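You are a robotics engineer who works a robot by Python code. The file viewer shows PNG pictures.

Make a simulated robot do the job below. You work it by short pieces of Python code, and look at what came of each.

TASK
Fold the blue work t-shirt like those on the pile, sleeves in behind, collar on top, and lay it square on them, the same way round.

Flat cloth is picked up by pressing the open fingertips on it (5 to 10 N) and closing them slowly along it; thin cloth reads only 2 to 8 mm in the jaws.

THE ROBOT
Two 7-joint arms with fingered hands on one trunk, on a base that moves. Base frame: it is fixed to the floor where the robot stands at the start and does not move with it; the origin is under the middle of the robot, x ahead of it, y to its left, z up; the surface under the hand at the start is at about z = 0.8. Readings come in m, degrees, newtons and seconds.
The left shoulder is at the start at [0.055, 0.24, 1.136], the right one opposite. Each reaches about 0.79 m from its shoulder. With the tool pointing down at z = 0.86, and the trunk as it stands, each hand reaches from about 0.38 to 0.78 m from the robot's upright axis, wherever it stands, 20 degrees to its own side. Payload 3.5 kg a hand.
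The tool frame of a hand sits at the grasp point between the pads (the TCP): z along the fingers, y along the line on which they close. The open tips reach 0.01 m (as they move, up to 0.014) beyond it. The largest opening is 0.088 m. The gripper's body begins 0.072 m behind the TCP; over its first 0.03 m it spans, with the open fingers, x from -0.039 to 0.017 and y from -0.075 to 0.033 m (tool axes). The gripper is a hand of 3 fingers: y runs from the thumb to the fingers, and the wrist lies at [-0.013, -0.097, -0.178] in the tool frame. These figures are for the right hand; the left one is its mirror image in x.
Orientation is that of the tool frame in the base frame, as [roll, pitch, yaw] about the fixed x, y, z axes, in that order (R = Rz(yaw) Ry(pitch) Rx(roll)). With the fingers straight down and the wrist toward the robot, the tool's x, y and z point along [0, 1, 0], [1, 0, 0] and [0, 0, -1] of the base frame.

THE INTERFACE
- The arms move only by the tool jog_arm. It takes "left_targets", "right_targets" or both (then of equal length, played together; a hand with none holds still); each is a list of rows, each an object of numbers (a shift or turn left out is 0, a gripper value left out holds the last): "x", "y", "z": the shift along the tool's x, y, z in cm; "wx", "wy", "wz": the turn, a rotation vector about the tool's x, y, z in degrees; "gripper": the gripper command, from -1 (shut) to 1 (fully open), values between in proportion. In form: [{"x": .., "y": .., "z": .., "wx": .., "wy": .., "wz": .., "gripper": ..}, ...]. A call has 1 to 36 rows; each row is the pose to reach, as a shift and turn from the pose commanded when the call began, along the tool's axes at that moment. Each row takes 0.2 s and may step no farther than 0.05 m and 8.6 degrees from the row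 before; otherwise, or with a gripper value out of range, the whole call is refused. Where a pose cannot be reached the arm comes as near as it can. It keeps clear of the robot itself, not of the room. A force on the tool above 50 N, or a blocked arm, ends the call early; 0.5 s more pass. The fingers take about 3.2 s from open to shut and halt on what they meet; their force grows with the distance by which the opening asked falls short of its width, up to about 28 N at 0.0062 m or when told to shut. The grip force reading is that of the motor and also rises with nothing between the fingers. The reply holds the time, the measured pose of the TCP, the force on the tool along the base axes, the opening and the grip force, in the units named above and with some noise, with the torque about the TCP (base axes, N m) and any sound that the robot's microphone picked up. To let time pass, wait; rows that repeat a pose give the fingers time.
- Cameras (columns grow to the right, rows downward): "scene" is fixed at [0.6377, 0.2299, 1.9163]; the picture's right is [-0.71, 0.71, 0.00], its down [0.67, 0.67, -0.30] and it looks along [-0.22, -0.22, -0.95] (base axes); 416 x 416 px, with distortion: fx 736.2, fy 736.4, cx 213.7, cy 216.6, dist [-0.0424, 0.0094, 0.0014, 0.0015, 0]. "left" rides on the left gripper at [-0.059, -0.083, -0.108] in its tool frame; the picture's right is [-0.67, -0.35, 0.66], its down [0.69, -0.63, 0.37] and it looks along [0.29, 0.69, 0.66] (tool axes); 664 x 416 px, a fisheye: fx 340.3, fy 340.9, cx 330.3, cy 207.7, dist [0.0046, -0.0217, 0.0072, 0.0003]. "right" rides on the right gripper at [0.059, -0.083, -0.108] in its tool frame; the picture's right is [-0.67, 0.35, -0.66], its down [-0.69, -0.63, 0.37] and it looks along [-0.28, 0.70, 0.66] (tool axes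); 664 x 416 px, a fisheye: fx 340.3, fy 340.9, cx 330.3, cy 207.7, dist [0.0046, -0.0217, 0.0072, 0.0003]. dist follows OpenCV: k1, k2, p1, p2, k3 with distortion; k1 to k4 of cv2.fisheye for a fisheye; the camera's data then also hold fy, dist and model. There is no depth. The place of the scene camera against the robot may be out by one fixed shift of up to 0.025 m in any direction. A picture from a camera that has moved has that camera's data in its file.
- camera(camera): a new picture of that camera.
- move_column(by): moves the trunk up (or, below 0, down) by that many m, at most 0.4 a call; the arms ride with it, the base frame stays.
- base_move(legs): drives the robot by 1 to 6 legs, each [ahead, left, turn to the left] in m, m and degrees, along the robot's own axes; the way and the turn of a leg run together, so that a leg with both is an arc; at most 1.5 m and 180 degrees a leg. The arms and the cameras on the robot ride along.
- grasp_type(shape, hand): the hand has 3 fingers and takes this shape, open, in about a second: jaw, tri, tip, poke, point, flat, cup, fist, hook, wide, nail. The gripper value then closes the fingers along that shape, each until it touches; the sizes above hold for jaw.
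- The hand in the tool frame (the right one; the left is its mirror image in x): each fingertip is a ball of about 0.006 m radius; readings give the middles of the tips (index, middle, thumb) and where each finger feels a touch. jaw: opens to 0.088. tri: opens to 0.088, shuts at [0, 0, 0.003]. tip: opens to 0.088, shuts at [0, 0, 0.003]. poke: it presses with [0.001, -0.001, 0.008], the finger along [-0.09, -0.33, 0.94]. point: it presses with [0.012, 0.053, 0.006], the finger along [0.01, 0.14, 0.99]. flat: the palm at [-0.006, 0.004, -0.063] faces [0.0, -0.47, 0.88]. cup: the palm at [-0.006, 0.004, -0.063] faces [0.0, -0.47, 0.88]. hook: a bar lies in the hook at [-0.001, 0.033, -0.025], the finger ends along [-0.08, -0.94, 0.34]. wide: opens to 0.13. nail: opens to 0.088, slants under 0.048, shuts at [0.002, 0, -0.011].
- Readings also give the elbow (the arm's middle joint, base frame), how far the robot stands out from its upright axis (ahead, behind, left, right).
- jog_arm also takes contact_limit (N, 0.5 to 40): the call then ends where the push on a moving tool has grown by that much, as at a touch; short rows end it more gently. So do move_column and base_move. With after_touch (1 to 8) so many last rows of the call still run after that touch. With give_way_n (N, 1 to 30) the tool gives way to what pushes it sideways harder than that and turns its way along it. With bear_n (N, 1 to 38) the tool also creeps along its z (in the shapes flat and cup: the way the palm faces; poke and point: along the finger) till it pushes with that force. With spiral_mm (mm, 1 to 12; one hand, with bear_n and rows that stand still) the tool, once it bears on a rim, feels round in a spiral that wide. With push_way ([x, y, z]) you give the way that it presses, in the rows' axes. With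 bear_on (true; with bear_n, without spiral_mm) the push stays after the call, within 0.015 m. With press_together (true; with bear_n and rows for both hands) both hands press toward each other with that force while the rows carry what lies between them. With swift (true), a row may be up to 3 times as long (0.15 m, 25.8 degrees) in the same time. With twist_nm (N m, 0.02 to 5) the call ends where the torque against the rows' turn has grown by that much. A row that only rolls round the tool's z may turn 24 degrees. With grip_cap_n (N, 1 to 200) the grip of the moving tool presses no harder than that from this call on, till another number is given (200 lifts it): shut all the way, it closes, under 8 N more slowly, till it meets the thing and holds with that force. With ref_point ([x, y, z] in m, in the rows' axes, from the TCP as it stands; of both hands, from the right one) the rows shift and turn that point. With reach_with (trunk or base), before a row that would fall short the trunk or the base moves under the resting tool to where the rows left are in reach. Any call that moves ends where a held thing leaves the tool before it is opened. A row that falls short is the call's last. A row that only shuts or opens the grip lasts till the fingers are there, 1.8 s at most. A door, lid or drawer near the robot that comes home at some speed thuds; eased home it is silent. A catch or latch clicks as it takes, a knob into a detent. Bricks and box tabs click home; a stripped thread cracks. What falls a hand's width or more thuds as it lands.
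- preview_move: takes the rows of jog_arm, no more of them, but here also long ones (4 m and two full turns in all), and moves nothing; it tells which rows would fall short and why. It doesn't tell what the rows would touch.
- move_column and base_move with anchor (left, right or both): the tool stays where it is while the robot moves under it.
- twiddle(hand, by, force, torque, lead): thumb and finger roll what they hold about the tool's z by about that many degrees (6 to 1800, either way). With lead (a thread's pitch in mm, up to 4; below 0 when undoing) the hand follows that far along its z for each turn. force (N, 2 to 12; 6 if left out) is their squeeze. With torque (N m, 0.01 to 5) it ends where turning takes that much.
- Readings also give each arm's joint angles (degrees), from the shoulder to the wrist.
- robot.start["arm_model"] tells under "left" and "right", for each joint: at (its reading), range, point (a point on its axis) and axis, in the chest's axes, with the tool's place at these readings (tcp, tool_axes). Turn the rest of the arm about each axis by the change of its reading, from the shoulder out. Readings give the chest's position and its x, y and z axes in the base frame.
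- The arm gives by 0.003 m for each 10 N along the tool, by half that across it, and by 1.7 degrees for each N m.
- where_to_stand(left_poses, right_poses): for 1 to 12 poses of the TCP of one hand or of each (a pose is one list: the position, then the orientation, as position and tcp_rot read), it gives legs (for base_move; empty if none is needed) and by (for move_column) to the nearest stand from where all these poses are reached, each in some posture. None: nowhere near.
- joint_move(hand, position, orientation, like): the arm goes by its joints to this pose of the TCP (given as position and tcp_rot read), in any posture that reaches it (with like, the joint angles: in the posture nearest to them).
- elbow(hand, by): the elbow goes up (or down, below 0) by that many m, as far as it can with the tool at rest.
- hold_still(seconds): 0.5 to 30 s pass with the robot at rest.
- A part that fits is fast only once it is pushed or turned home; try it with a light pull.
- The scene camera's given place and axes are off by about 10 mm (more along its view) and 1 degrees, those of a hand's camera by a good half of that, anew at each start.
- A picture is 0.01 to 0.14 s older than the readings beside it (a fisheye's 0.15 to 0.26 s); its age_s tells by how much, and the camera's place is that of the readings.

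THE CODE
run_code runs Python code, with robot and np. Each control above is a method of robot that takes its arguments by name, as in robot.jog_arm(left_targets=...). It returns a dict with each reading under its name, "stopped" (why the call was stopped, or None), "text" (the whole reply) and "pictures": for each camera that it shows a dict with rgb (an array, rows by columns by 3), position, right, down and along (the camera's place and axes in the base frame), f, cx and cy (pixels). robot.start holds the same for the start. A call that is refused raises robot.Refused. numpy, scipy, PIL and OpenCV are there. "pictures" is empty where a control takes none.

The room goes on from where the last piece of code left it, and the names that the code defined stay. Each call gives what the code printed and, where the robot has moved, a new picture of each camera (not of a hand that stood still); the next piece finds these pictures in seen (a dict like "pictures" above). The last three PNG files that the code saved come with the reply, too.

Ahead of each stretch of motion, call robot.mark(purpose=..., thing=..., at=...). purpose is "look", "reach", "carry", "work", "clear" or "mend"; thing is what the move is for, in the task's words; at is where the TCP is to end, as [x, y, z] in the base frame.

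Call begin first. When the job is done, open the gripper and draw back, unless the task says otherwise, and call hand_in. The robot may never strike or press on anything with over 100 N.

Request:
begin()

```text
The code runs in /workdir/runs/start0.
t: 0.0
left_position: [0.364, 0.2401, 0.838]
left_tcp_rot: [180.0, 0.0, 90.1]
left_wrist_force: [0.0, 0.0, 0.0]
left_ft_torque: [0.0, 0.0, 0.0]
left_finger_gap: 0.0876
left_grip_force: 0.0
left_shape: jaw
left_fingertips: [[-0.0048, 0.0484, 0.0019], [0.0083, 0.051, 0.0035], [-0.0007, -0.05, 0.001]]
left_joint angles: [1.2, 19.0, -4.3, 142.9, 50.2, -118.7, 58.1]
left_elbow: [0.047, 0.336, 0.849]
right_position: [0.4371, -0.1031, 1.0644]
right_tcp_rot: [-179.9, 0.1, 90.1]
right_wrist_force: [0.0, 0.0, 0.0]
right_ft_torque: [0.0, 0.0, 0.0]
right_finger_gap: 0.0876
right_grip_force: 0.0
right_shape: jaw
right_fingertips: [[0.0053, 0.0488, 0.0027], [-0.0088, 0.0505, 0.0031], [-0.0001, -0.0502, 0.001]]
right_joint angles: [104.3, 63.1, -70.4, 130.4, -142.2, 107.6, -123.1]
right_elbow: [0.312, -0.402, 1.244]
trunk travel left (down, up): [-0.218, 0.236]
robot x, y, heading: [0.0036, 0.0021, 0.1]
stands out: [0.5, 0.23, 0.4, 0.46]
chest position: [0.0173, 0.0001, 1.1411]
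chest axes: [[0.9887, 0.0, -0.15], [0.0, 1.0, -0.0001], [0.15, 0.0001, 0.9887]]
at 0 s; pictures: scene, right, left
```

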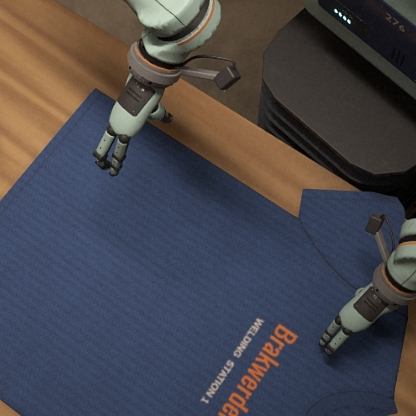

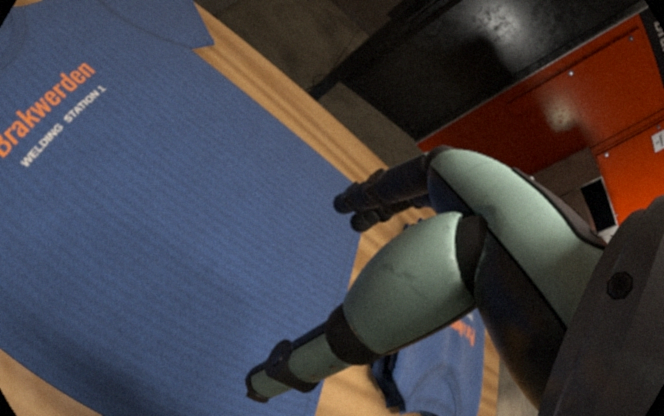

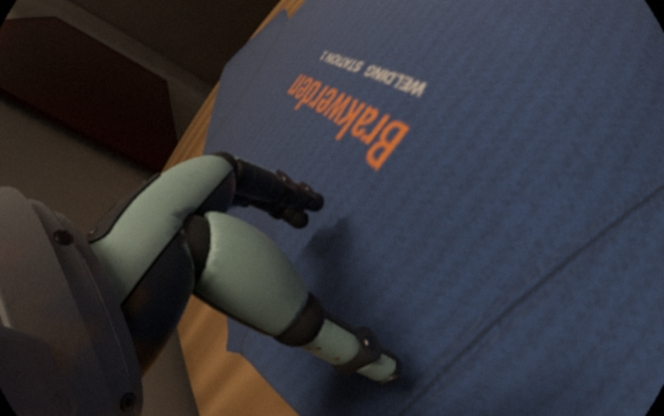

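```python
import cv2, json
from PIL import Image
S=robot.start
print(S.keys())
for k,v in S['pictures'].items():
    print(k,{a:(b if a!='rgb' else b.shape) for a,b in v.items()})
print(json.dumps(S['arm_model'],default=str))
for k,v in S['pictures'].items():
    Image.fromarray(v['rgb']).resize((v['rgb'].shape[1]*2,v['rgb'].shape[0]*2),Image.LANCZOS).save(f'{k}0.png')
```

```text
dict_keys(['stopped', 'text', 't', 'left_position', 'left_tcp_rot', 'left_wrist_force', 'left_ft_torque', 'left_finger_gap', 'left_grip_force', 'left_shape', 'left_fingertips', 'left_joint angles', 'left_elbow', 'right_position', 'right_tcp_rot', 'right_wrist_force', 'right_ft_torque', 'right_finger_gap', 'right_grip_force', 'right_shape', 'right_fingertips', 'right_joint angles', 'right_elbow', 'trunk travel left (down, up)', 'robot x, y, heading', 'stands out', 'chest position', 'chest axes', 'pictures', 'arm_model'])
scene {'position': array([0.6377, 0.2299, 1.9163]), 'right': array([-0.7065,  0.7077,  0.    ]), 'down': array([ 0.6741,  0.673 , -0.3044]), 'along': array([-0.2155, -0.2151, -0.9525]), 'f': 736.2, 'cx': 213.7, 'cy': 216.6, 'fy': 736.4, 'dist': array([-0.0424,  0.0094,  0.0014,  0.0015,  0.    ]), 'model': 'radial', 'age_s': 0.105, 'rgb': (416, 416, 3)}
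right {'position': array([ 0.3547, -0.0437,  1.173 ]), 'right': array([ 0.3508, -0.6689,  0.6553]), 'down': array([-0.6285, -0.687 , -0.3648]), 'along': array([ 0.6942, -0.2839, -0.6615]), 'f': 340.3, 'cx': 330.3, 'cy': 207.7, 'fy': 340.9, 'dist': array([ 0.0046, -0.0217,  0.0072,  0.0003]), 'model': 'fisheye', 'age_s': 0.2, 'rgb': (416, 664, 3)}
left {'position': array([0.2823, 0.1819, 0.946 ]), 'right': array([-0.3483, -0.6691, -0.6566]), 'down': array([-0.6308,  0.6854, -0.3638]), 'along': array([ 0.6935,  0.2875, -0.6607]), 'f': 340.3, 'cx': 330.3, 'cy': 207.7, 'fy': 340.9, 'dist': array([ 0.0046, -0.0217,  0.0072,  0.0003]), 'model': 'fisheye', 'age_s': 0.215, 'rgb': (416, 664, 3)}
{"left": {"at": [1.24, 18.98, -4.28, 142.94, 50.24, -118.71, 58.14], "range": [[-66.0, 170.0], [-23.0, 147.0], [-147.0, 147.0], [2.0, 144.0], [-164.0, 164.0], [-164.0, 164.0], [-172.0, 172.0]], "point": [[0.0372, 0.1729, 0.0009], [0.0376, 0.2403, 0.0009], [0.0398, 0.2697, -0.0845], [0.0736, 0.336, -0.2838], [0.1502, 0.3119, -0.2313], [0.2633, 0.2524, -0.0848], [0.3027, 0.2525, -0.1232]], "axis": [[0.0007, -0.9553, -0.2956], [0.9997, -0.0064, 0.023], [-0.0238, -0.3252, 0.9453], [-0.0731, -0.9425, -0.3261], [-0.5818, 0.3059, -0.7536], [-0.8707, -0.4586, -0.1776], [-0.716, -0.0016, 0.6981]], "slides": [false, false, false, false, false, false, false], "tcp": [0.3861, 0.24, -0.2459], "tool_axes": [[-0.0019, 1.0, 0.0004], [0.9884, 0.0018, 0.1517], [0.1517, 0.0006, -0.9884]]}, "right": {"at": [104.26, 63.07, -70.44, 130.4, -142.22, 107.62, -123.09], "range": [[-66.0, 170.0], [-23.0, 147.0], [-147.0, 147.0], [2.0, 144.0], [-164.0, 164.0], [-164.0, 164.0], [-172.0, 172.0]], "point": [[0.0372, -0.1731, 0.0009], [0.0564, -0.2332, 0.0246], [0.1173, -0.2906, 0.0587], [0.2759, -0.4022, 0.1463], [0.3013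, -0.3102, 0.1567], [0.3012, -0.116, 0.1501], [0.3405, -0.116, 0.1117]], "axis": [[-0.0007, -0.9554, 0.2954], [0.2485, -0.2863, -0.9254], [0.6739, -0.6351, 0.3775], [-0.4672, 0.0296, 0.8837], [-0.0008, 0.9994, -0.0339], [-0.1497, 0.4709, -0.8694], [0.7157, 0.0002, -0.6985]], "slides": [false, false, false, false, false, false, false], "tcp": [0.4238, -0.1033, -0.0111], "tool_axes": [[-0.002, 1.0, -0.0018], [0.9885, 0.0023, 0.1512], [0.1512, -0.0015, -0.9885]]}}
at 0 s; pictures: scene0.png, right0.png, left0.png
```

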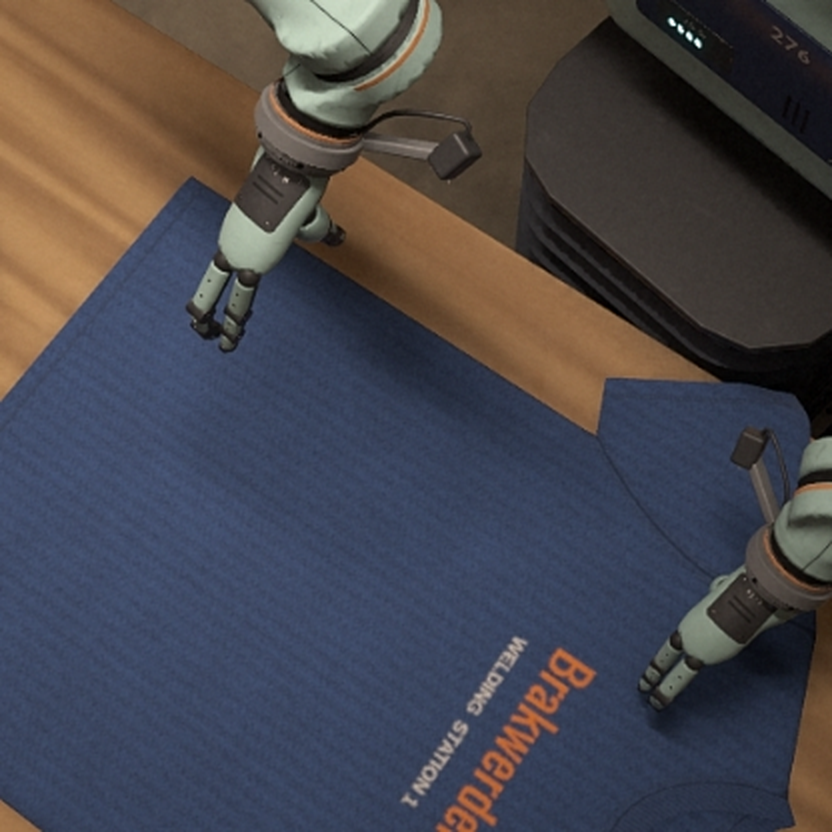

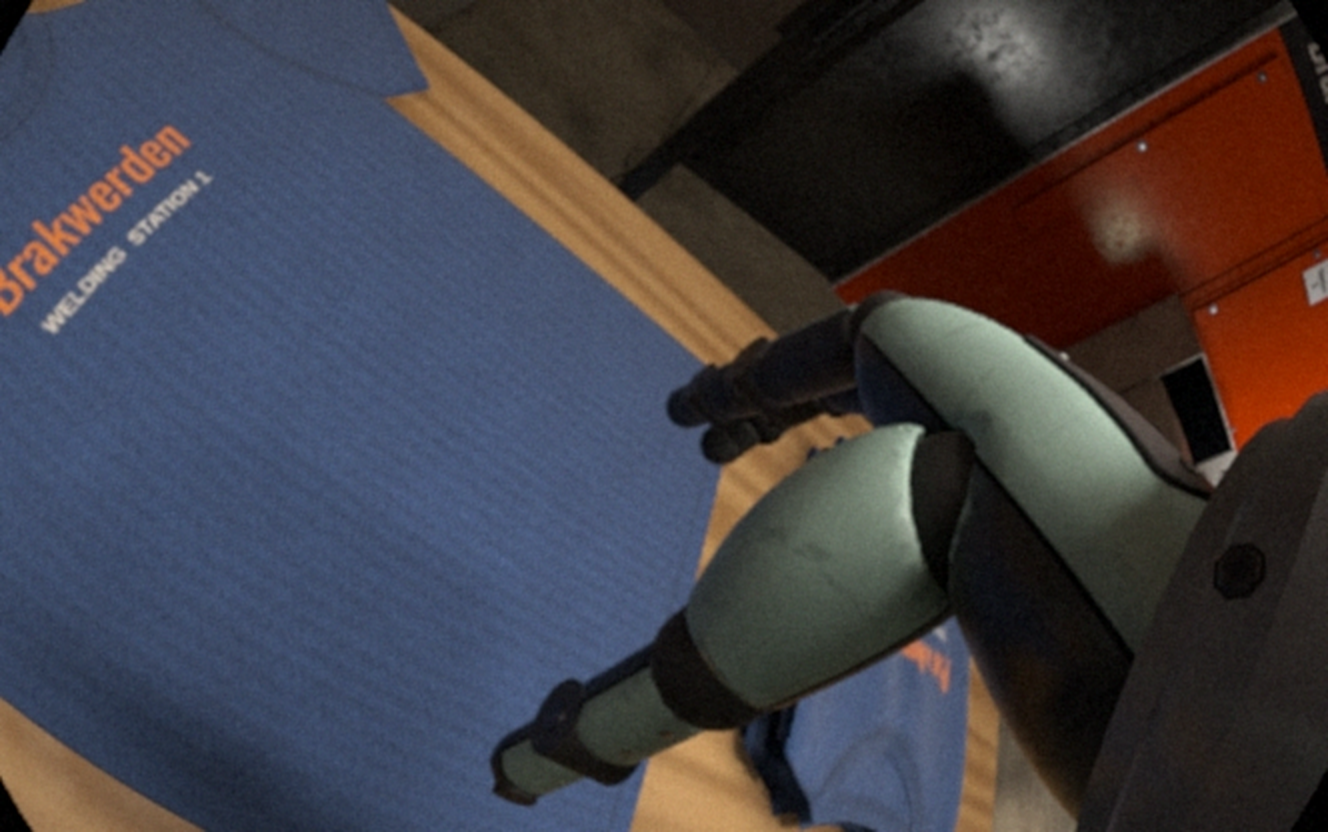

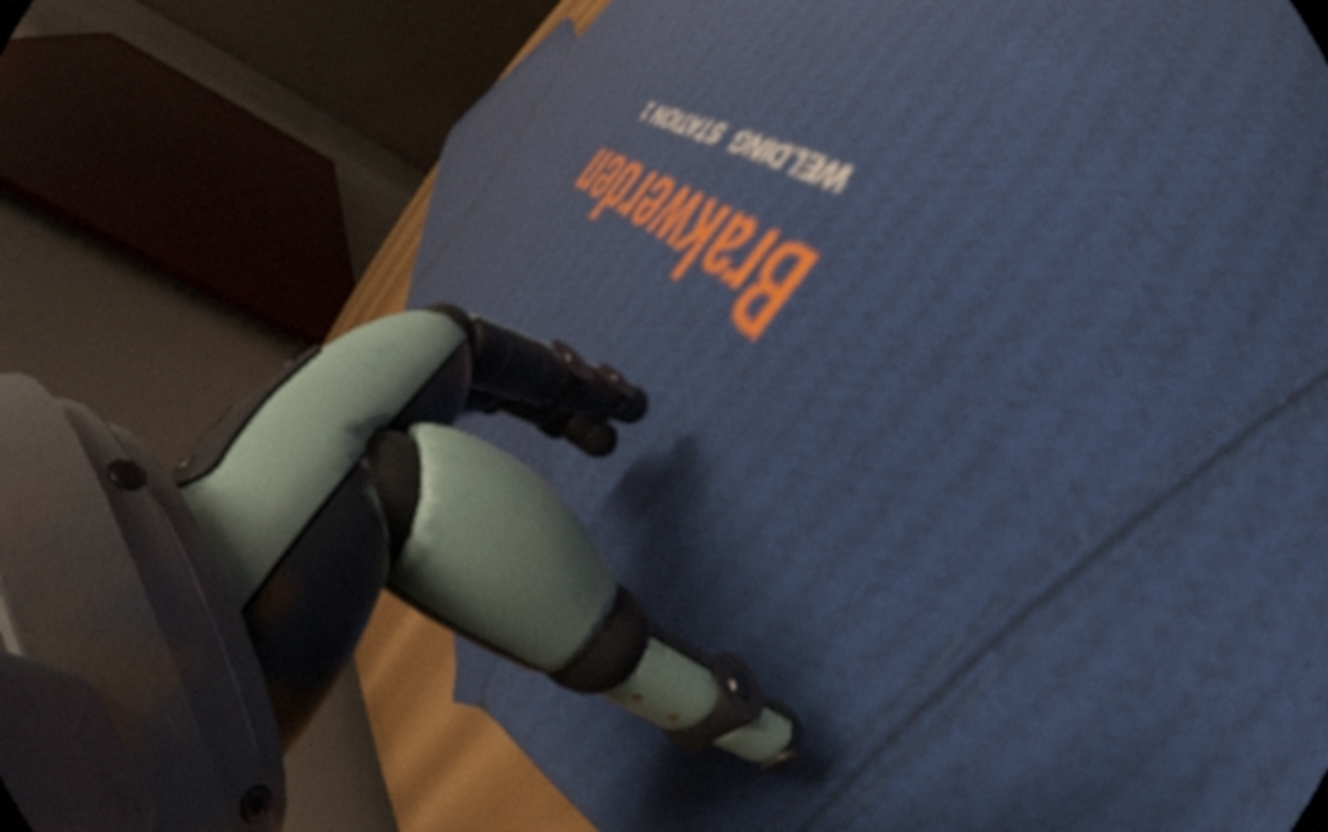

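```python
from PIL import ImageDraw
def proj(c,P):
    P=np.asarray(P,float)
    d=P-np.asarray(c['position'])
    X=d@np.asarray(c['right']);Y=d@np.asarray(c['down']);Z=d@np.asarray(c['along'])
    k=c['dist']
    if c['model']=='fisheye':
        r=np.hypot(X,Y);th=np.arctan2(r,Z)
        td=th*(1+k[0]*th**2+k[1]*th**4+k[2]*th**6+k[3]*th**8)
        s=td/np.maximum(r,1e-9)
        u=c['f']*X*s+c['cx'];v=c['fy']*Y*s+c['cy']
        bad=th>1.35
    else:
        x=X/Z;y=Y/Z;r2=x*x+y*y
        g=1+k[0]*r2+k[1]*r2**2+k[4]*r2**3
        u=c['f']*(x*g+2*k[2]*x*y+k[3]*(r2+2*x*x))+c['cx'];v=c['fy']*(y*g+k[2]*(r2+2*y*y)+2*k[3]*x*y)+c['cy']
        bad=(Z<0.01)|(r2>1)
    return np.where(bad,-999,u),np.where(bad,-999,v)
def ray(c,u,v):
    K=np.array([[c['f'],0,c['cx']],[0,c['fy'],c['cy']],[0,0,1.]])
    p=np.array([[[u,v]]],float)
    if c['model']=='fisheye':
        x=(u-c['cx'])/c['f'];y=(v-c['cy'])/c['fy'];td=np.hypot(x,y);th=td;k=c['dist']
        for i in range(30): th=td/(1+k[0]*th**2+k[1]*th**4+k[2]*th**6+k[3]*th**8)
        s=np.sin(th)/max(td,1e-9);d=np.array([x*s,y*s,np.cos(th)])
    else:
        q=cv2.undistortPoints(p,K,np.array(c['dist']))[0,0];d=np.array([q[0],q[1],1.])
    d=d[0]*np.asarray(c['right'])+d[1]*np.asarray(c['down'])+d[2]*np.asarray(c['along'])
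    return d/np.linalg.norm(d)
def hit(c,u,v,z=0.8):
    d=ray(c,u,v);p=np.asarray(c['position']);return p+d*(z-p[2])/d[2]
def top(c,z=0.8,xr=(0.1,1.15),yr=(-1.1,0.6),ppm=700,grid=0.1,name=None,gain=1.0):
    # picture: up=+x, left=+y
    H=int((xr[1]-xr[0])*ppm);W=int((yr[1]-yr[0])*ppm)
    xs=xr[1]-(np.arange(H)+.5)/ppm;ys=yr[1]-(np.arange(W)+.5)/ppm
    P=np.stack([np.repeat(xs[:,None],W,1),np.repeat(ys[None],H,0),np.full((H,W),z)],-1)
    u,v=proj(c,P)
    im=cv2.remap(c['rgb'],u.astype(np.float32),v.astype(np.float32),cv2.INTER_CUBIC)
    im=np.clip(im.astype(float)*gain,0,255).astype(np.uint8)
    I=Image.fromarray(im)
    if grid:
        D=ImageDraw.Draw(I,'RGBA')
        for x in np.arange(np.ceil(xr[0]/grid-1e-6)*grid,xr[1],grid):
            r=(xr[1]-x)*ppm;D.line([(0,r),(W,r)],fill=(255,255,255,70));D.text((2,r-11),f'{x:.2f}',fill=(255,255,0,255))
        for y in np.arange(np.ceil(yr[0]/grid-1e-6)*grid,yr[1],grid):
            r=(yr[1]-y)*ppm;D.line([(r,0),(r,H)],fill=(255,255,255,70));D.text((r+2,2),f'{y:.2f}',fill=(255,255,0,255))
    if name:I.save(name)
    return I
for k,v in S['pictures'].items(): top(v,name=f'top_{k}.png',gain=1.3)
```

```text
at 0 s; pictures: top_scene.png, top_right.png, top_left.png
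```

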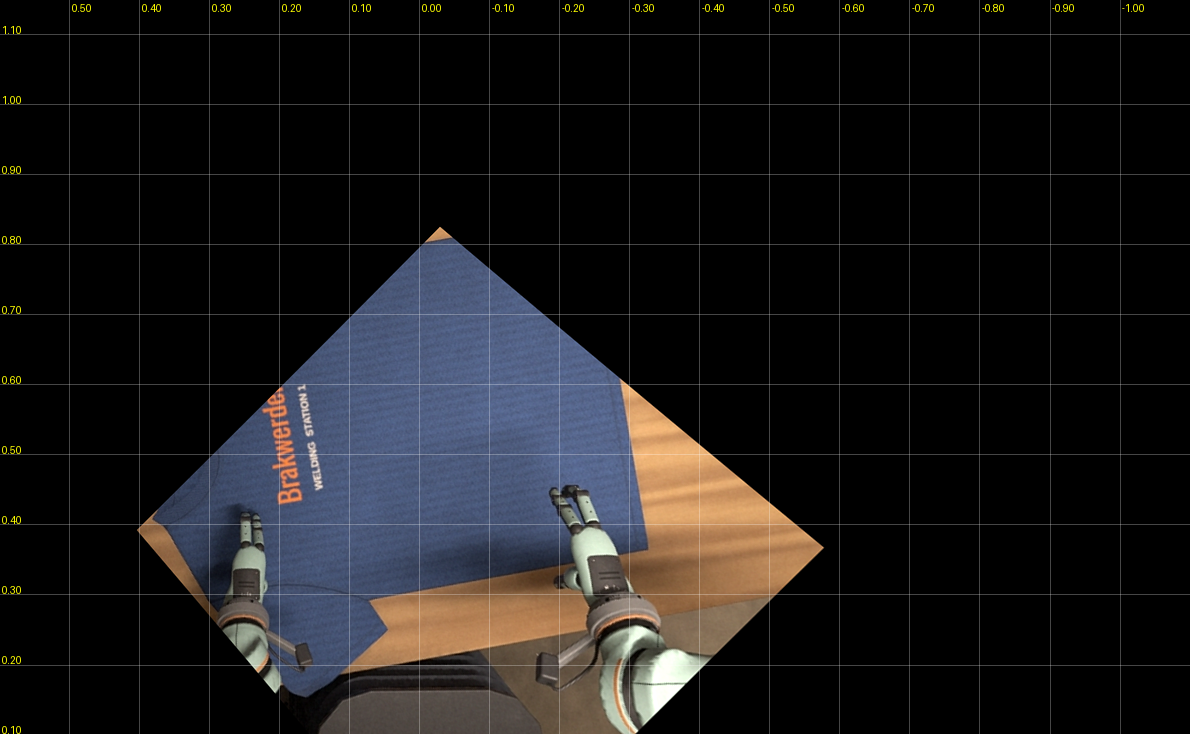

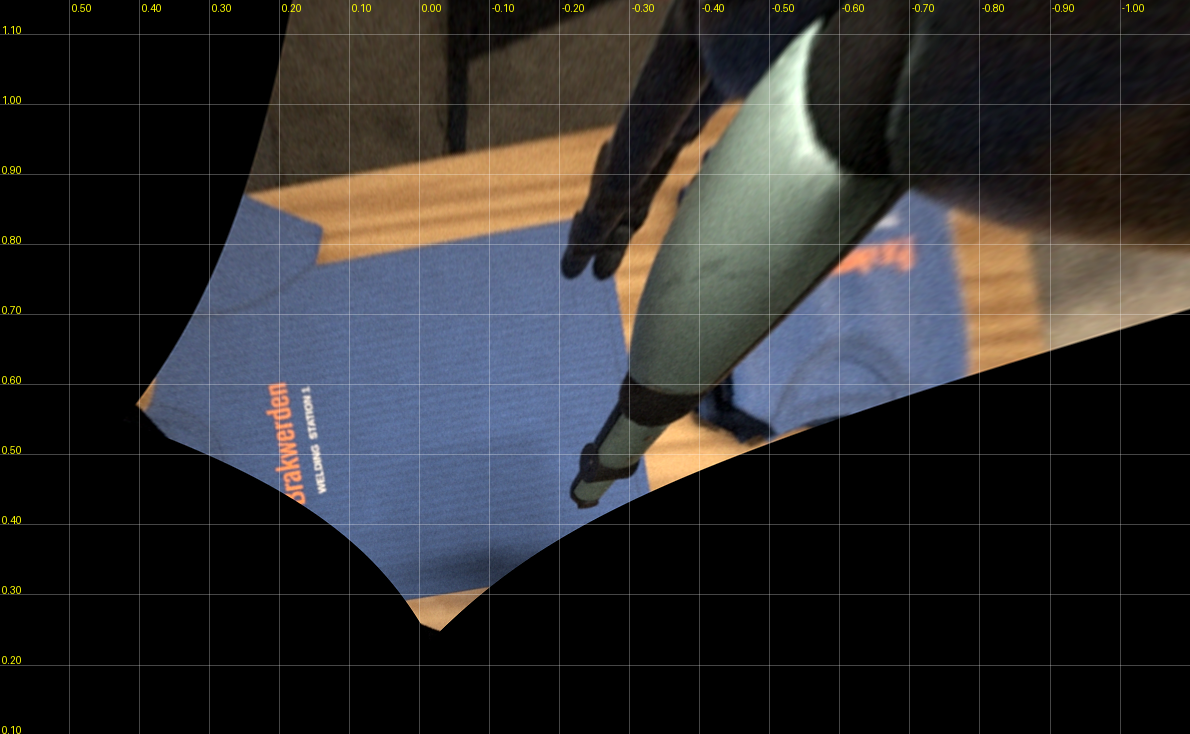

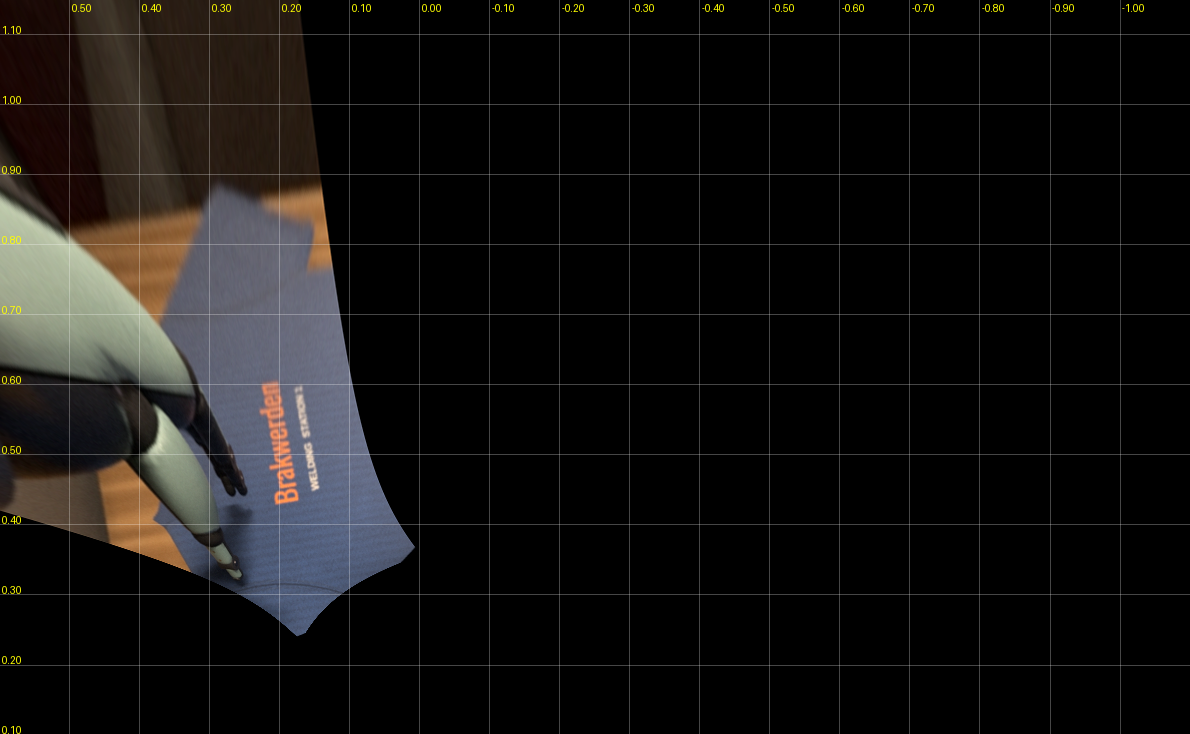

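```python
import time
def snap(cam,n=4):
    acc=[]
    for i in range(n):
        r=robot.camera(camera=cam)
        c=r['pictures'][cam];acc.append(c['rgb'].astype(float))
    c=dict(c);c['rgb']=np.mean(acc,0).round().astype(np.uint8);return c
TH=np.radians(10.0)
U=np.array([np.cos(TH),np.sin(TH),0]);V=np.array([-np.sin(TH),np.cos(TH),0]);Zv=np.array([0,0,1.])
def W(u,v,z): return u*U+v*V+z*Zv
def T(p): p=np.asarray(p,float);return np.array([p@U,p@V,p[2]])
def tt(c,z=0.8,ur=(0.1,1.0),vr=(-1.05,0.45),ppm=800,grid=0.1,name=None,gain=1.3):
    c2=dict(c)
    for k in ['position','right','down','along']: c2[k]=T(c[k])
    return top(c2,z,ur,vr,ppm,grid,name,gain)
t0=time.time()
P0={k:snap(k,6) for k in ['scene','left','right']}
print(time.time()-t0)
tt(P0['scene'],ur=(0.1,0.85),vr=(-0.65,0.4),ppm=1200,grid=0.05,name='a.png',gain=1.5)
tt(P0['right'],name='b.png')
tt(P0['left'],ur=(0.2,1.0),vr=(-0.15,0.45),ppm=1200,grid=0.05,name='c.png',gain=1.6)
```

```text
5.7218017578125
at 0 s; pictures: a.png, b.png, c.png
```

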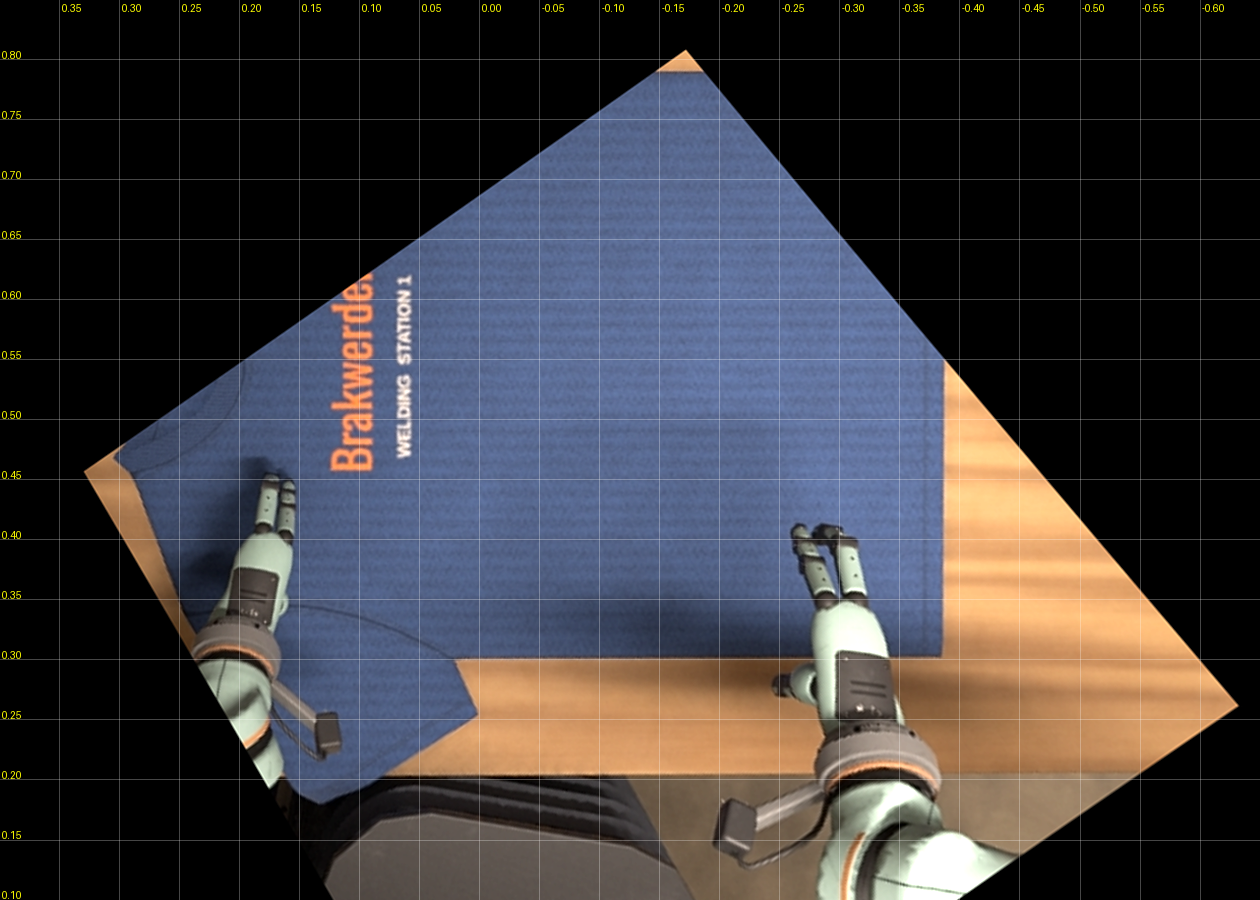

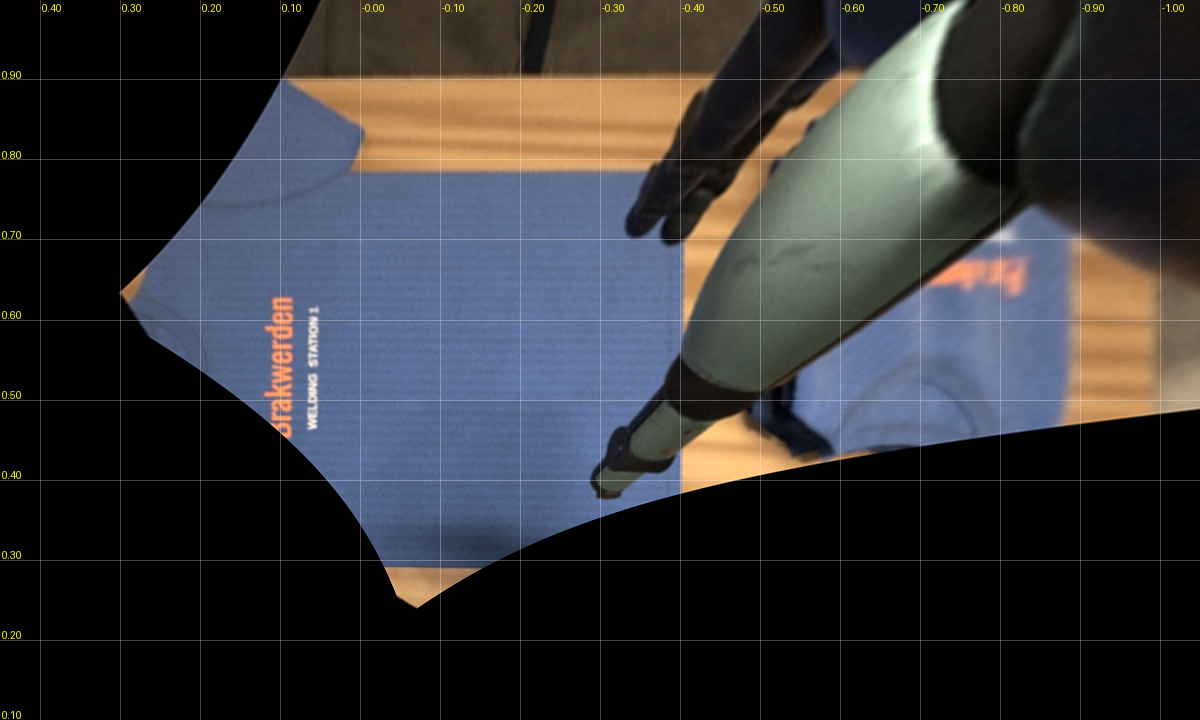

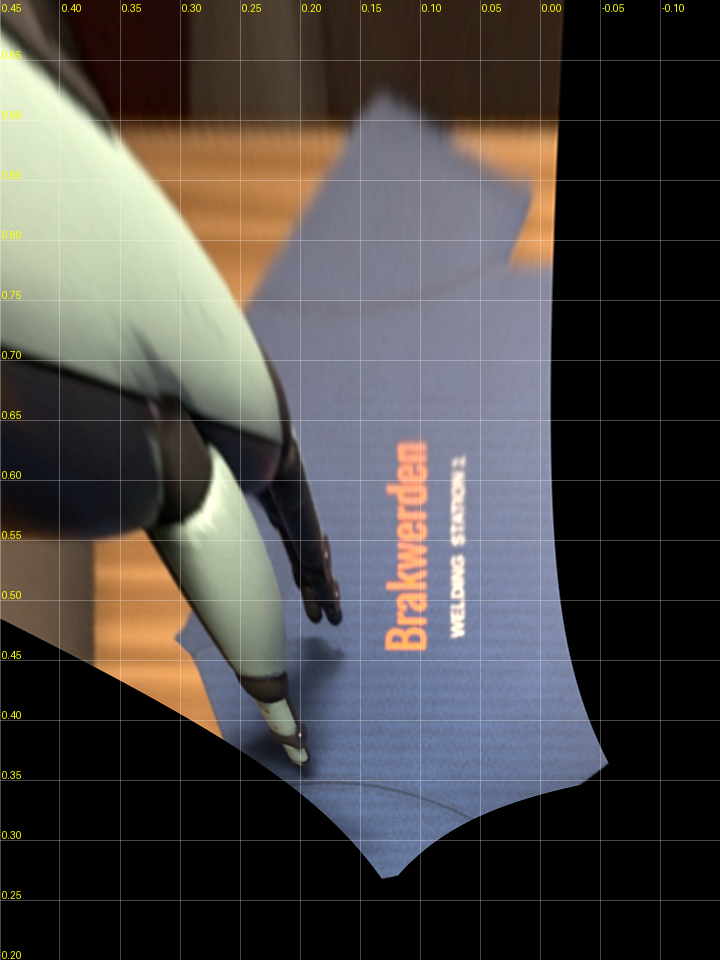

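```python
from scipy.spatial.transform import Rotation as Rot, Slerp
last=dict(S)
def Rm(rpy): return Rot.from_euler('xyz',rpy,degrees=True).as_matrix()
def pose(h,r=None):
    r=r or last
    return np.array(r[h+'_position']),Rm(r[h+'_tcp_rot'])
R0=np.array([[0,1,0],[1,0,0],[0,0,-1.]])
def ori(yaw=0,tilt=0,roll=0):
    # yaw: heading of thumb->fingers from table u axis; tilt>0: fingers point forward
    return Rot.from_euler('z',yaw+10,degrees=True).as_matrix()@Rot.from_euler('x',roll,degrees=True).as_matrix()@Rot.from_euler('y',-tilt,degrees=True).as_matrix()@R0
def rows(h,poses,grip=None,ref=None):
    p0,Ra=ref if ref is not None else pose(h)
    out=[]
    for i,(p,R) in enumerate(poses):
        d=Ra.T@(np.asarray(p)-p0)*100;w=Rot.from_matrix(Ra.T@R).as_rotvec(degrees=True)
        r=dict(x=float(d[0]),y=float(d[1]),z=float(d[2]),wx=float(w[0]),wy=float(w[1]),wz=float(w[2]))
        if grip is not None: r['gripper']=float(grip[i] if hasattr(grip,'__len__') else grip)
        out.append(r)
    return out
def show(r,keys=('position','tcp_rot','wrist_force','finger_gap','grip_force','joint angles','elbow')):
    print('t',r['t'],'stopped',r['stopped'])
    for h in ['left','right']:
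        print(h,'uvz',T(r[h+'_position']).round(4),{k:r[h+'_'+k] for k in keys if k!='position' and h+'_'+k in r},'Fuv',T(r[h+'_wrist_force']).round(1))
vL,vR=0.235,-0.363
for tilt in [0,30,60]:
    seq=[(0.40,0.85,0),(0.40,0.81,0),(0.43,1.0,tilt*.3),(0.45,1.2,tilt*.7),(0.45,1.36,tilt),(0.57,1.21,tilt*.7),(0.69,1.09,tilt*.5),(0.55,0.95,min(tilt,20)),(0.40,0.82,min(tilt,25))]
    r=robot.preview_move(left_targets=rows('left',[(W(u,vL,z),ori(0,t)) for u,z,t in seq]),right_targets=rows('right',[(W(u,vR,z),ori(0,t)) for u,z,t in seq]))
    print(tilt,r['text'])
```

```text
0 left hand would fall short: row 1, 3, 4, 5 (row 1: joint 4 at its end (1 is at the shoulder); short by 0.011 m and 2.0 degrees; another posture of the arm reaches the last pose; with reach_with the robot looks for a place from which the rows are in reach)
right hand would fall short: row 5, 6, 7, 8 (row 5: joint 7 at its end (1 is at the shoulder); short by 0.138 m and 0.0 degrees; another posture of the arm reaches the last pose; with reach_with the robot looks for a place from which the rows are in reach)
left fingertips at the last pose, as now bent (base frame): [[0.401, 0.305, 0.819], [0.4, 0.318, 0.819], [0.303, 0.292, 0.82]]
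right fingertips at the last pose, as now bent (base frame): [[0.504, -0.275, 0.82], [0.507, -0.288, 0.819], [0.407, -0.297, 0.82]]
30 left hand would fall short: row 1, 3, 4, 5, 6 (row 1: joint 4 at its end (1 is at the shoulder); short by 0.011 m and 2.0 degrees; another posture of the arm reaches the last pose; with reach_with the robot looks for a place from which the rows are in reach)
right hand would fall short: row 9 (row 9: joint 5 at its end (1 is at the shoulder); short by 0.155 m and 4.0 degrees; another posture of the arm reaches the last pose; with reach_with the robot looks for a place from which the rows are in reach)
left fingertips at the last pose, as now bent (base frame): [[0.398, 0.304, 0.84], [0.397, 0.318, 0.84], [0.308, 0.293, 0.799]]
right fingertips at the last pose, as now bent (base frame): [[0.5, -0.275, 0.84], [0.504, -0.289, 0.84], [0.412, -0.296, 0.799]]
60 left hand would fall short: row 1, 3, 4, 5, 6, 7 (row 1: joint 4 at its end (1 is at the shoulder); short by 0.011 m and 2.0 degrees; another posture of the arm reaches the last pose; with reach_with the robot looks for a place from which the rows are in reach)
right hand would fall short: row 9 (row 9: joint 5 at its end (1 is at the shoulder); short by 0.155 m and 4.0 degrees; another posture of the arm reaches the last pose; with reach_with the robot looks for a place from which the rows are in reach)
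left fingertips at the last pose, as now bent (base frame): [[0.398, 0.304, 0.84], [0.397, 0.318, 0.84], [0.308, 0.293, 0.799]]
right fingertips at the last pose, as now bent (base frame): [[0.5, -0.275, 0.84], [0.504, -0.289, 0.84], [0.412, -0.296, 0.799]]
at 0 s; pictures: scene
```

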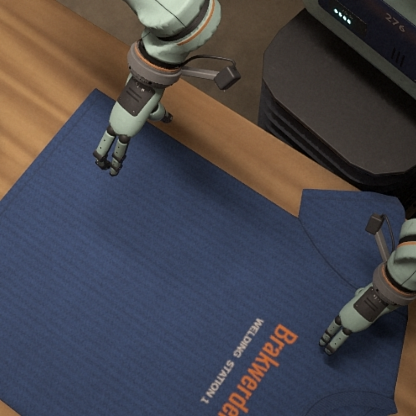

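```python
from scipy.optimize import least_squares
AM=S['arm_model']
def rotm(a,t):
    a=np.asarray(a,float);a=a/np.linalg.norm(a);K=np.array([[0,-a[2],a[1]],[a[2],0,-a[0]],[-a[1],a[0],0]])
    return np.eye(3)+np.sin(t)*K+(1-np.cos(t))*K@K
def fk(h,q,jac=False):
    m=AM[h];R=np.eye(3);t=np.zeros(3);pts=[];ax=[]
    for i in range(7):
        p=np.array(m['point'][i]);a=np.array(m['axis'][i])
        pts.append(R@p+t);ax.append(R@a)
        Ri=rotm(a,np.radians(q[i]-m['at'][i]))
        t=R@(p-Ri@p)+t;R=R@Ri
    P=R@np.array(m['tcp'])+t;Rt=R@np.array(m['tool_axes']).T
    if jac:
        J=np.array([np.r_[np.cross(ax[i],P-pts[i]),ax[i]] for i in range(7)]).T
        return P,Rt,J,pts
    return P,Rt
def chest(r=None):
    r=r or last
    return np.array(r['chest position']),np.array(r['chest axes']).T
cp,cR=chest()
for h in ['left','right']:
    P,Rt=fk(h,S[h+'_joint angles']);print(cp+cR@P,S[h+'_position'],Rot.from_matrix(cR@Rt).as_euler('xyz',degrees=True))
def ik(h,p,R,q0,ch=None,iters=60,center=0.0):
    cp,cR=ch or chest()
    p=cR.T@(p-cp);R=cR.T@R
    lo,hi=np.array(AM[h]['range']).T;lo=lo+2;hi=hi-2
    q=np.clip(np.array(q0,float),lo,hi)
    for it in range(iters):
        P,Rt,J,pts=fk(h,q,True)
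        e=np.r_[p-P,0.25*Rot.from_matrix(R@Rt.T).as_rotvec()];J=J.copy();J[3:]*=0.25
        if np.linalg.norm(e)<3e-4 and (center==0 or it>6):break
        act=np.ones(7,bool)
        for k in range(3):
            Ja=J*act
            Ji=Ja.T@np.linalg.inv(Ja@Ja.T+1e-4*np.eye(6))
            dq=np.degrees(Ji@e)
            if center and it<6:
                x=(q-(lo+hi)/2)/((hi-lo)/2);g=-center*x**5*act
                dq+=(np.eye(7)-Ji@Ja)@g*act
            b=((q<=lo+1e-6)&(dq<0))|((q>=hi-1e-6)&(dq>0))
            if not (b&act).any():break
            act&=~b
        dq*=min(1,15/max(abs(dq).max(),1e-9))
        q=np.clip(q+dq,lo,hi)
    P,Rt,J,pts=fk(h,q,True)
    return q,np.linalg.norm(p-P),np.degrees(Rot.from_matrix(R@Rt.T).magnitude()),cp+cR@pts[3]
def chest_at(u,v,head,dz=0):
    Rz=Rot.from_euler('z',head+10,degrees=True).as_matrix()
    c0,R_=chest(S)
    return W(u,v,0)+Rz@(c0-np.array([0.0036,0.0021,0]))+dz*Zv,Rz@R_
def interp(wps,step=0.03,astep=6):
    out=[]
    for (p0,Ra),(p1,Rb) in zip(wps[:-1],wps[1:]):
        rv=Rot.from_matrix(Rb@Ra.T).as_rotvec()
        n=int(max(1,np.ceil(np.linalg.norm(p1-p0)/step),np.ceil(np.degrees(np.linalg.norm(rv))/astep)))
        for i in range(1,n+1): out.append((p0+(p1-p0)*i/n,Rot.from_rotvec(rv*i/n).as_matrix()@Ra))
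    return out
def track(h,wps,q0,ch=None,verbose=True):
    q=np.array(q0,float);worst=0;log=[]
    for a,b in zip(wps[:-1],wps[1:]):
        w=0;jump=0
        for p,R in interp([a,b]):
            qn,e,ea,el=ik(h,p,R,q,ch,center=8);w=max(w,e+ea*0.004);jump=max(jump,abs(qn-q).max());q=qn
        worst=max(worst,w)
        if verbose: print('  ',T(b[0]).round(2),q.round(0),'err %.3f jump %.0f'%(w,jump),'elbow',T(el).round(2))
    return q,worst
rng=np.random.default_rng(0)
def sols(h,p,R,ch=None,n=40):
    lo,hi=np.array(AM[h]['range']).T;out=[]
    for i in range(n):
        q,e,ea,el=ik(h,p,R,rng.uniform(lo,hi),ch,iters=80)
        if e<0.002 and ea<1: out.append((q,el))
    return out
for h,v in [('left',vL),('right',vR)]:
    ch=chest_at(-0.08,-0.06,0)
    print(h)
    for q,el in sorted(sols(h,W(0.40,v,0.81),ori(),ch),key=lambda a:a[1][2]): print(q.round(0),T(el).round(2))
```

```text
[0.36197265 0.24031497 0.83960611] [0.364, 0.2401, 0.838] [ 1.79966523e+02 -9.78640702e-02  9.01008126e+01]
[ 0.43473366 -0.10314221  1.06708883] [0.4371, -0.1031, 1.0644] [1.79868683e+02 5.80063900e-02 9.01486499e+01]
left
[  19.    4.   17.  115.   42. -108.   25.] [0.06 0.2  0.85]
[  19.    5.   16.  115.   43. -108.   27.] [0.06 0.21 0.85]
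[  22.   -5.   24.  115.   37. -109.   17.] [0.07 0.16 0.85]
[  24.   -7.   27.  115.   36. -109.   13.] [0.07 0.14 0.85]
[  24.   -8.   27.  115.   35. -109.   13.] [0.07 0.14 0.85]
[ 26. -11.  30. 115. 143. 109. 119.] [0.08 0.12 0.86]
[  28.  -15.   35.  115.   30. -109.    4.] [0.09 0.1  0.86]
[  33.  -20.   42.  116.   26. -108.   -2.] [0.1  0.08 0.88]
[  52.   78.  -68.  116. -162.   60. -123.] [0.12 0.44 1.1 ]
[  52.   78.  -68.  116. -162.   60. -123.] [0.12 0.44 1.1 ]
[  54.   78.  -71.  116. -162.   59. -121.] [0.13 0.44 1.11]
[  54.   78.  -71.  116. -162.   59. -121.] [0.13 0.44 1.11]
[  54.   78.  -71.  116. -162.   59. -121.] [0.13 0.44 1.11]
[104. -21. 136. 116. 128.  78.  60.] [ 0.24 -0.    1.11]
[109. -15. 144. 115. -10. -74. -84.] [0.25 0.01 1.14]
[110. -15. 145. 115. -10. -73. -85.] [0.25 0.01 1.14]
[ 75.  79. -97. 117.  43. -52. 102.] [0.15 0.43 1.15]
[ 102.   72. -133.  116.   30.  -43.  125.] [0.2  0.39 1.22]
[ 110.   65. -145.  115.   22.  -40.  139.] [0.22 0.36 1.24]
right
[  20.    2.   19.  115.   42. -108.   23.] [ 0.06 -0.31  0.85]
[  20.    1.   20.  115.   41. -109.   22.] [ 0.06 -0.31  0.85]
[  21.   -1.   22.  115.   40. -109.   20.] [ 0.06 -0.3   0.85]
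[  18.   10.   13.  115.   46. -106.   31.] [ 0.05 -0.36  0.85]
[  18.   10.   13.  115.   46. -106.   31.] [ 0.05 -0.36  0.85]
[ 23.  -6.  26. 115. 146. 109. 124.] [ 0.07 -0.27  0.85]
[ 17.  15.   9. 114. 162. 105. 150.] [ 0.05 -0.38  0.85]
[ 27. -12.  33. 115. 142. 109. 116.] [ 0.08 -0.24  0.86]
[  31.  -17.   39.  115.   29. -109.    1.] [ 0.09 -0.22  0.87]
[  16.   26.    2.  114.   51. -100.   44.] [ 0.05 -0.43  0.87]
[ 34. -20.  44. 116. 137. 108. 107.] [ 0.1  -0.2   0.88]
[ 34. -21.  45. 116. 137. 108. 106.] [ 0.1  -0.2   0.88]
[  35.  -21.   45.  116.   25. -108.   -5.] [ 0.1  -0.2   0.88]
[  42.   75.  -55.  116. -162.   64. -131.] [ 0.11 -0.57  1.07]
[  42.   75.  -55.  116. -162.   64. -131.] [ 0.11 -0.57  1.07]
[ 46.  76. -60. 116.  51. -62.  86.] [ 0.11 -0.57  1.09]
[  46.   76.  -60.  116. -162.   62. -128.] [ 0.11 -0.57  1.09]
[103. -21. 135. 116. 128.  79.  60.] [ 0.24 -0.12  1.11]
[  63.   80.  -83.  116. -162.   55. -114.] [ 0.14 -0.56  1.13]
[  63.   80.  -83.  116. -162.   55. -114.] [ 0.14 -0.56  1.13]
[  63.   80.  -83.  116. -162.   55. -114.] [ 0.14 -0.56  1.13]
[  63.   80.  -83.  116. -162.   55. -114.] [ 0.14 -0.56  1.13]
[  96.   75. -124.  116.   34.  -44.  117.] [ 0.18 -0.53  1.2 ]
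[  96.   75. -125.  116.   34.  -44.  118.] [ 0.18 -0.53  1.2 ]
[ 102.   72. -133.  116.   30.  -42.  125.] [ 0.19 -0.51  1.22]
[ 109.   67. -143.  115.   23.  -40.  136.] [ 0.21 -0.49  1.23]
at 0 s; pictures: none, as the robot has not moved
```

```python
def rel(p,R,stand,dz=0):
    # pose as it would be for the present base if the base stood at stand=(u,v,head)
    bx,by,bh=last['robot x, y, heading']
    Ra=Rot.from_euler('z',bh-(stand[2]+10),degrees=True).as_matrix()
    return np.array([bx,by,0])+Ra@(p-W(stand[0],stand[1],0))-dz*Zv,Ra@R
def pv(L,Rr,stand=None,dz=0):
    a={}
    for h,s in [('left',L),('right',Rr)]:
        if s: a[h+'_targets']=rows(h,[rel(p,R,stand,dz) if stand is not None else (p,R) for p,R in s])
    r=robot.preview_move(**a)
    return '\n'.join(l for l in r['text'].split('\n') if 'fingertips at' not in l)
for su in [-0.04,-0.08]:
  for dz in [0,0.12]:
    for tilt in [30,55]:
        u0=0.45
        seq=[(0.40,0.85,0),(0.40,0.81,0),(0.43,0.9,tilt*.15),(0.46,1.0,tilt*.4),(0.47,1.1,tilt*.6),(0.46,1.2,tilt*.8),(u0,1.33,tilt),(u0+.12,1.18,tilt*.8),(u0+.24,1.06,tilt*.6),(u0+.12,0.95,25),(u0,0.835,25),(u0-.06,0.86,25)]
        print(su,dz,tilt,pv([(W(u,vL,z),ori(0,t)) for u,z,t in seq],[(W(u,vR,z),ori(0,t)) for u,z,t in seq],(su,-0.06,0),dz))
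```

```text
-0.04 0 30 right hand would fall short: row 2, 10, 11, 12 (row 2: joint 5 at its end (1 is at the shoulder); short by 0.019 m and 0.0 degrees; another posture of the arm reaches the last pose; with reach_with the robot looks for a place from which the rows are in reach)
-0.04 0 55 right hand would fall short: row 2, 3, 10, 11, 12 (row 2: joint 5 at its end (1 is at the shoulder); short by 0.019 m and 0.0 degrees; another posture of the arm reaches the last pose; with reach_with the robot looks for a place from which the rows are in reach)
-0.04 0.12 30 right hand would fall short: row 1, 2, 3, 4, 5, 10, 11, 12 (row 1: joint 5 at its end (1 is at the shoulder); short by 0.176 m and 0.0 degrees; another posture of the arm reaches the last pose; with reach_with the robot looks for a place from which the rows are in reach)
-0.04 0.12 55 right hand would fall short: row 1, 2, 3, 4, 5, 6, 7, 8, 9, 10, 11, 12 (row 1: joint 5 at its end (1 is at the shoulder); short by 0.176 m and 0.0 degrees; another posture of the arm reaches the last pose; with reach_with the robot looks for a place from which the rows are in reach)
-0.08 0 30 right hand would fall short: row 10, 11, 12 (row 10: joint 5 at its end (1 is at the shoulder); short by 0.009 m and 0.0 degrees; another posture of the arm reaches the last pose; with reach_with the robot looks for a place from which the rows are in reach)
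-0.08 0 55 right hand would fall short: row 10, 11, 12 (row 10: joint 5 at its end (1 is at the shoulder); short by 0.023 m and 1.0 degrees; another posture of the arm reaches the last pose; with reach_with the robot looks for a place from which the rows are in reach)
-0.08 0.12 30 right hand would fall short: row 1, 2, 3, 4, 10, 11, 12 (row 1: joint 5 at its end (1 is at the shoulder); short by 0.142 m and 0.0 degrees; another posture of the arm reaches the last pose; with reach_with the robot looks for a place from which the rows are in reach)
-0.08 0.12 55 right hand would fall short: row 1, 2, 3, 4, 5, 6, 7, 8, 9, 10, 11, 12 (row 1: joint 5 at its end (1 is at the shoulder); short by 0.142 m and 0.0 degrees; another posture of the arm reaches the last pose; with reach_with the robot looks for a place from which the rows are in reach)
at 0 s; pictures: scene
```

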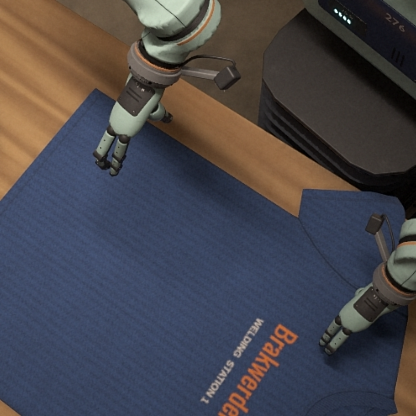

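```python
ch=chest_at(-0.06,-0.06,0)
qR,e,ea,el=ik('right',W(0.40,vR,0.93),ori(),[15,25,0,130,50,-110,45],ch);print(qR.round(0),e,ea,T(el))
q0=np.array(S['right_joint angles'])
for s in np.linspace(0,1,11):
    P,Rt,J,pts=fk('right',q0+(qR-q0)*s,True);print(T(ch[0]+ch[1]@P).round(2),T(ch[1]@Rt[:,2]).round(2),T(ch[0]+ch[1]@pts[3]).round(2))
u0=0.45
seq=[(0.40,0.93,0),(0.40,0.81,0),(0.46,1.0,14),(0.46,1.2,28),(u0,1.33,35),(u0+.24,1.06,25),(u0,0.835,25),(u0-.06,0.86,25)]
for h,v in [('left',vL),('right',vR)]:
    print(h);track(h,[(W(u,v,z),ori(0,t)) for u,z,t in seq],qR,ch)
# yaw ranges at the strip's middle
for stand in [(-0.06,-0.06,0),(-0.04,0.10,-25),(-0.02,0.25,-40),(-0.03,-0.3,0)]:
    ch2=chest_at(*stand)
    for h,u in [('left',0.66),('right',0.44)]:
        out=[]
        for sgn in [-1,1]:
            q,e,ea,el=ik(h,W(u,-0.04,0.81),ori(stand[2]),qR,ch2,center=8);best=None
            for y in range(0,181,5):
                q,e,ea,el=ik(h,W(u,-0.04,0.81),ori(stand[2]+sgn*y),q,ch2,center=8)
                if e>0.003 or ea>1.5:break
                best=stand[2]+sgn*y
            out.append(best)
        print(stand,h,out)
```

```text
[  27.   25.   12.  127.   78. -140.   66.] 2.6465145061069468e-05 0.01811631872696499 [ 0.12368498 -0.42016401  0.8877753 ]
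[ 0.37 -0.17  1.07] [ 0. -0. -1.] [ 0.25 -0.46  1.24]
[ 0.31 -0.07  1.07] [-0.3   0.41 -0.86] [ 0.26 -0.46  1.21]
[ 0.25 -0.    1.12] [-0.58  0.72 -0.39] [ 0.27 -0.45  1.17]
[0.23 0.02 1.23] [-0.59  0.76  0.28] [ 0.27 -0.45  1.14]
[ 0.27 -0.01  1.32] [-0.22  0.53  0.82] [ 0.27 -0.45  1.1 ]
[ 0.35 -0.08  1.37] [0.35 0.15 0.93] [ 0.26 -0.44  1.06]
[ 0.45 -0.17  1.33] [ 0.81 -0.17  0.56] [ 0.25 -0.44  1.02]
[ 0.51 -0.24  1.23] [ 0.95 -0.31 -0.06] [ 0.22 -0.44  0.98]
[ 0.51 -0.29  1.11] [ 0.74 -0.27 -0.61] [ 0.2  -0.43  0.94]
[ 0.47 -0.33  1.01] [ 0.37 -0.13 -0.92] [ 0.16 -0.43  0.91]
[ 0.4  -0.36  0.93] [ 0. -0. -1.] [ 0.12 -0.42  0.89]
left
   [0.4  0.23 0.81] [  13.   29.   -0.  119.   52. -100.   48.] err 0.000 jump 13 elbow [0.05 0.32 0.87]
   [0.46 0.24 1.  ] [  33.   49.   -1.  124.   70. -108.   67.] err 0.000 jump 4 elbow [0.14 0.39 0.97]
   [0.46 0.24 1.2 ] [  58.   75.   -7.  122.   87. -102.   78.] err 0.000 jump 4 elbow [0.16 0.44 1.14]
   [0.45 0.24 1.33] [  84.   82.  -19.  111.   95. -102.   76.] err 0.000 jump 6 elbow [0.16 0.43 1.22]
   [0.69 0.23 1.06] [ 74.  51. -38.  67.  59. -59.  46.] err 0.000 jump 7 elbow [0.26 0.34 1.11]
   [0.45 0.24 0.84] [ 17.  61. -30. 119.  17. -58.  82.] err 0.000 jump 8 elbow [0.07 0.43 0.98]
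   [0.39 0.24 0.86] [  6.  65. -22. 132.  17. -63.  85.] err 0.000 jump 5 elbow [0.02 0.45 1.  ]
right
   [ 0.4  -0.36  0.81] [ 12.  29.   0. 119.  52. -99.  47.] err 0.000 jump 13 elbow [ 0.05 -0.44  0.87]
   [ 0.46 -0.36  1.  ] [  33.   49.   -0.  123.   70. -108.   66.] err 0.000 jump 3 elbow [ 0.14 -0.51  0.97]
   [ 0.46 -0.36  1.2 ] [  57.   75.   -6.  121.   87. -102.   77.] err 0.000 jump 4 elbow [ 0.16 -0.56  1.14]
   [ 0.45 -0.36  1.33] [  83.   82.  -18.  111.   96. -102.   75.] err 0.000 jump 6 elbow [ 0.16 -0.55  1.22]
   [ 0.69 -0.36  1.06] [ 73.  51. -38.  67.  59. -59.  46.] err 0.000 jump 7 elbow [ 0.26 -0.46  1.11]
   [ 0.45 -0.36  0.84] [ 16.  61. -29. 118.  17. -57.  81.] err 0.000 jump 8 elbow [ 0.06 -0.55  0.98]
   [ 0.39 -0.36  0.86] [  5.  65. -21. 132.  18. -62.  84.] err 0.000 jump 5 elbow [ 0.02 -0.57  1.  ]
(-0.06, -0.06, 0) left [None, None]
(-0.06, -0.06, 0) right [-70, 155]
(-0.04, 0.1, -25) left [-75, 25]
(-0.04, 0.1, -25) right [-90, 115]
(-0.02, 0.25, -40) left [-80, 10]
(-0.02, 0.25, -40) right [-105, 75]
(-0.03, -0.3, 0) left [-45, 65]
(-0.03, -0.3, 0) right [None, None]
at 0 s; pictures: none, as the robot has not moved
```

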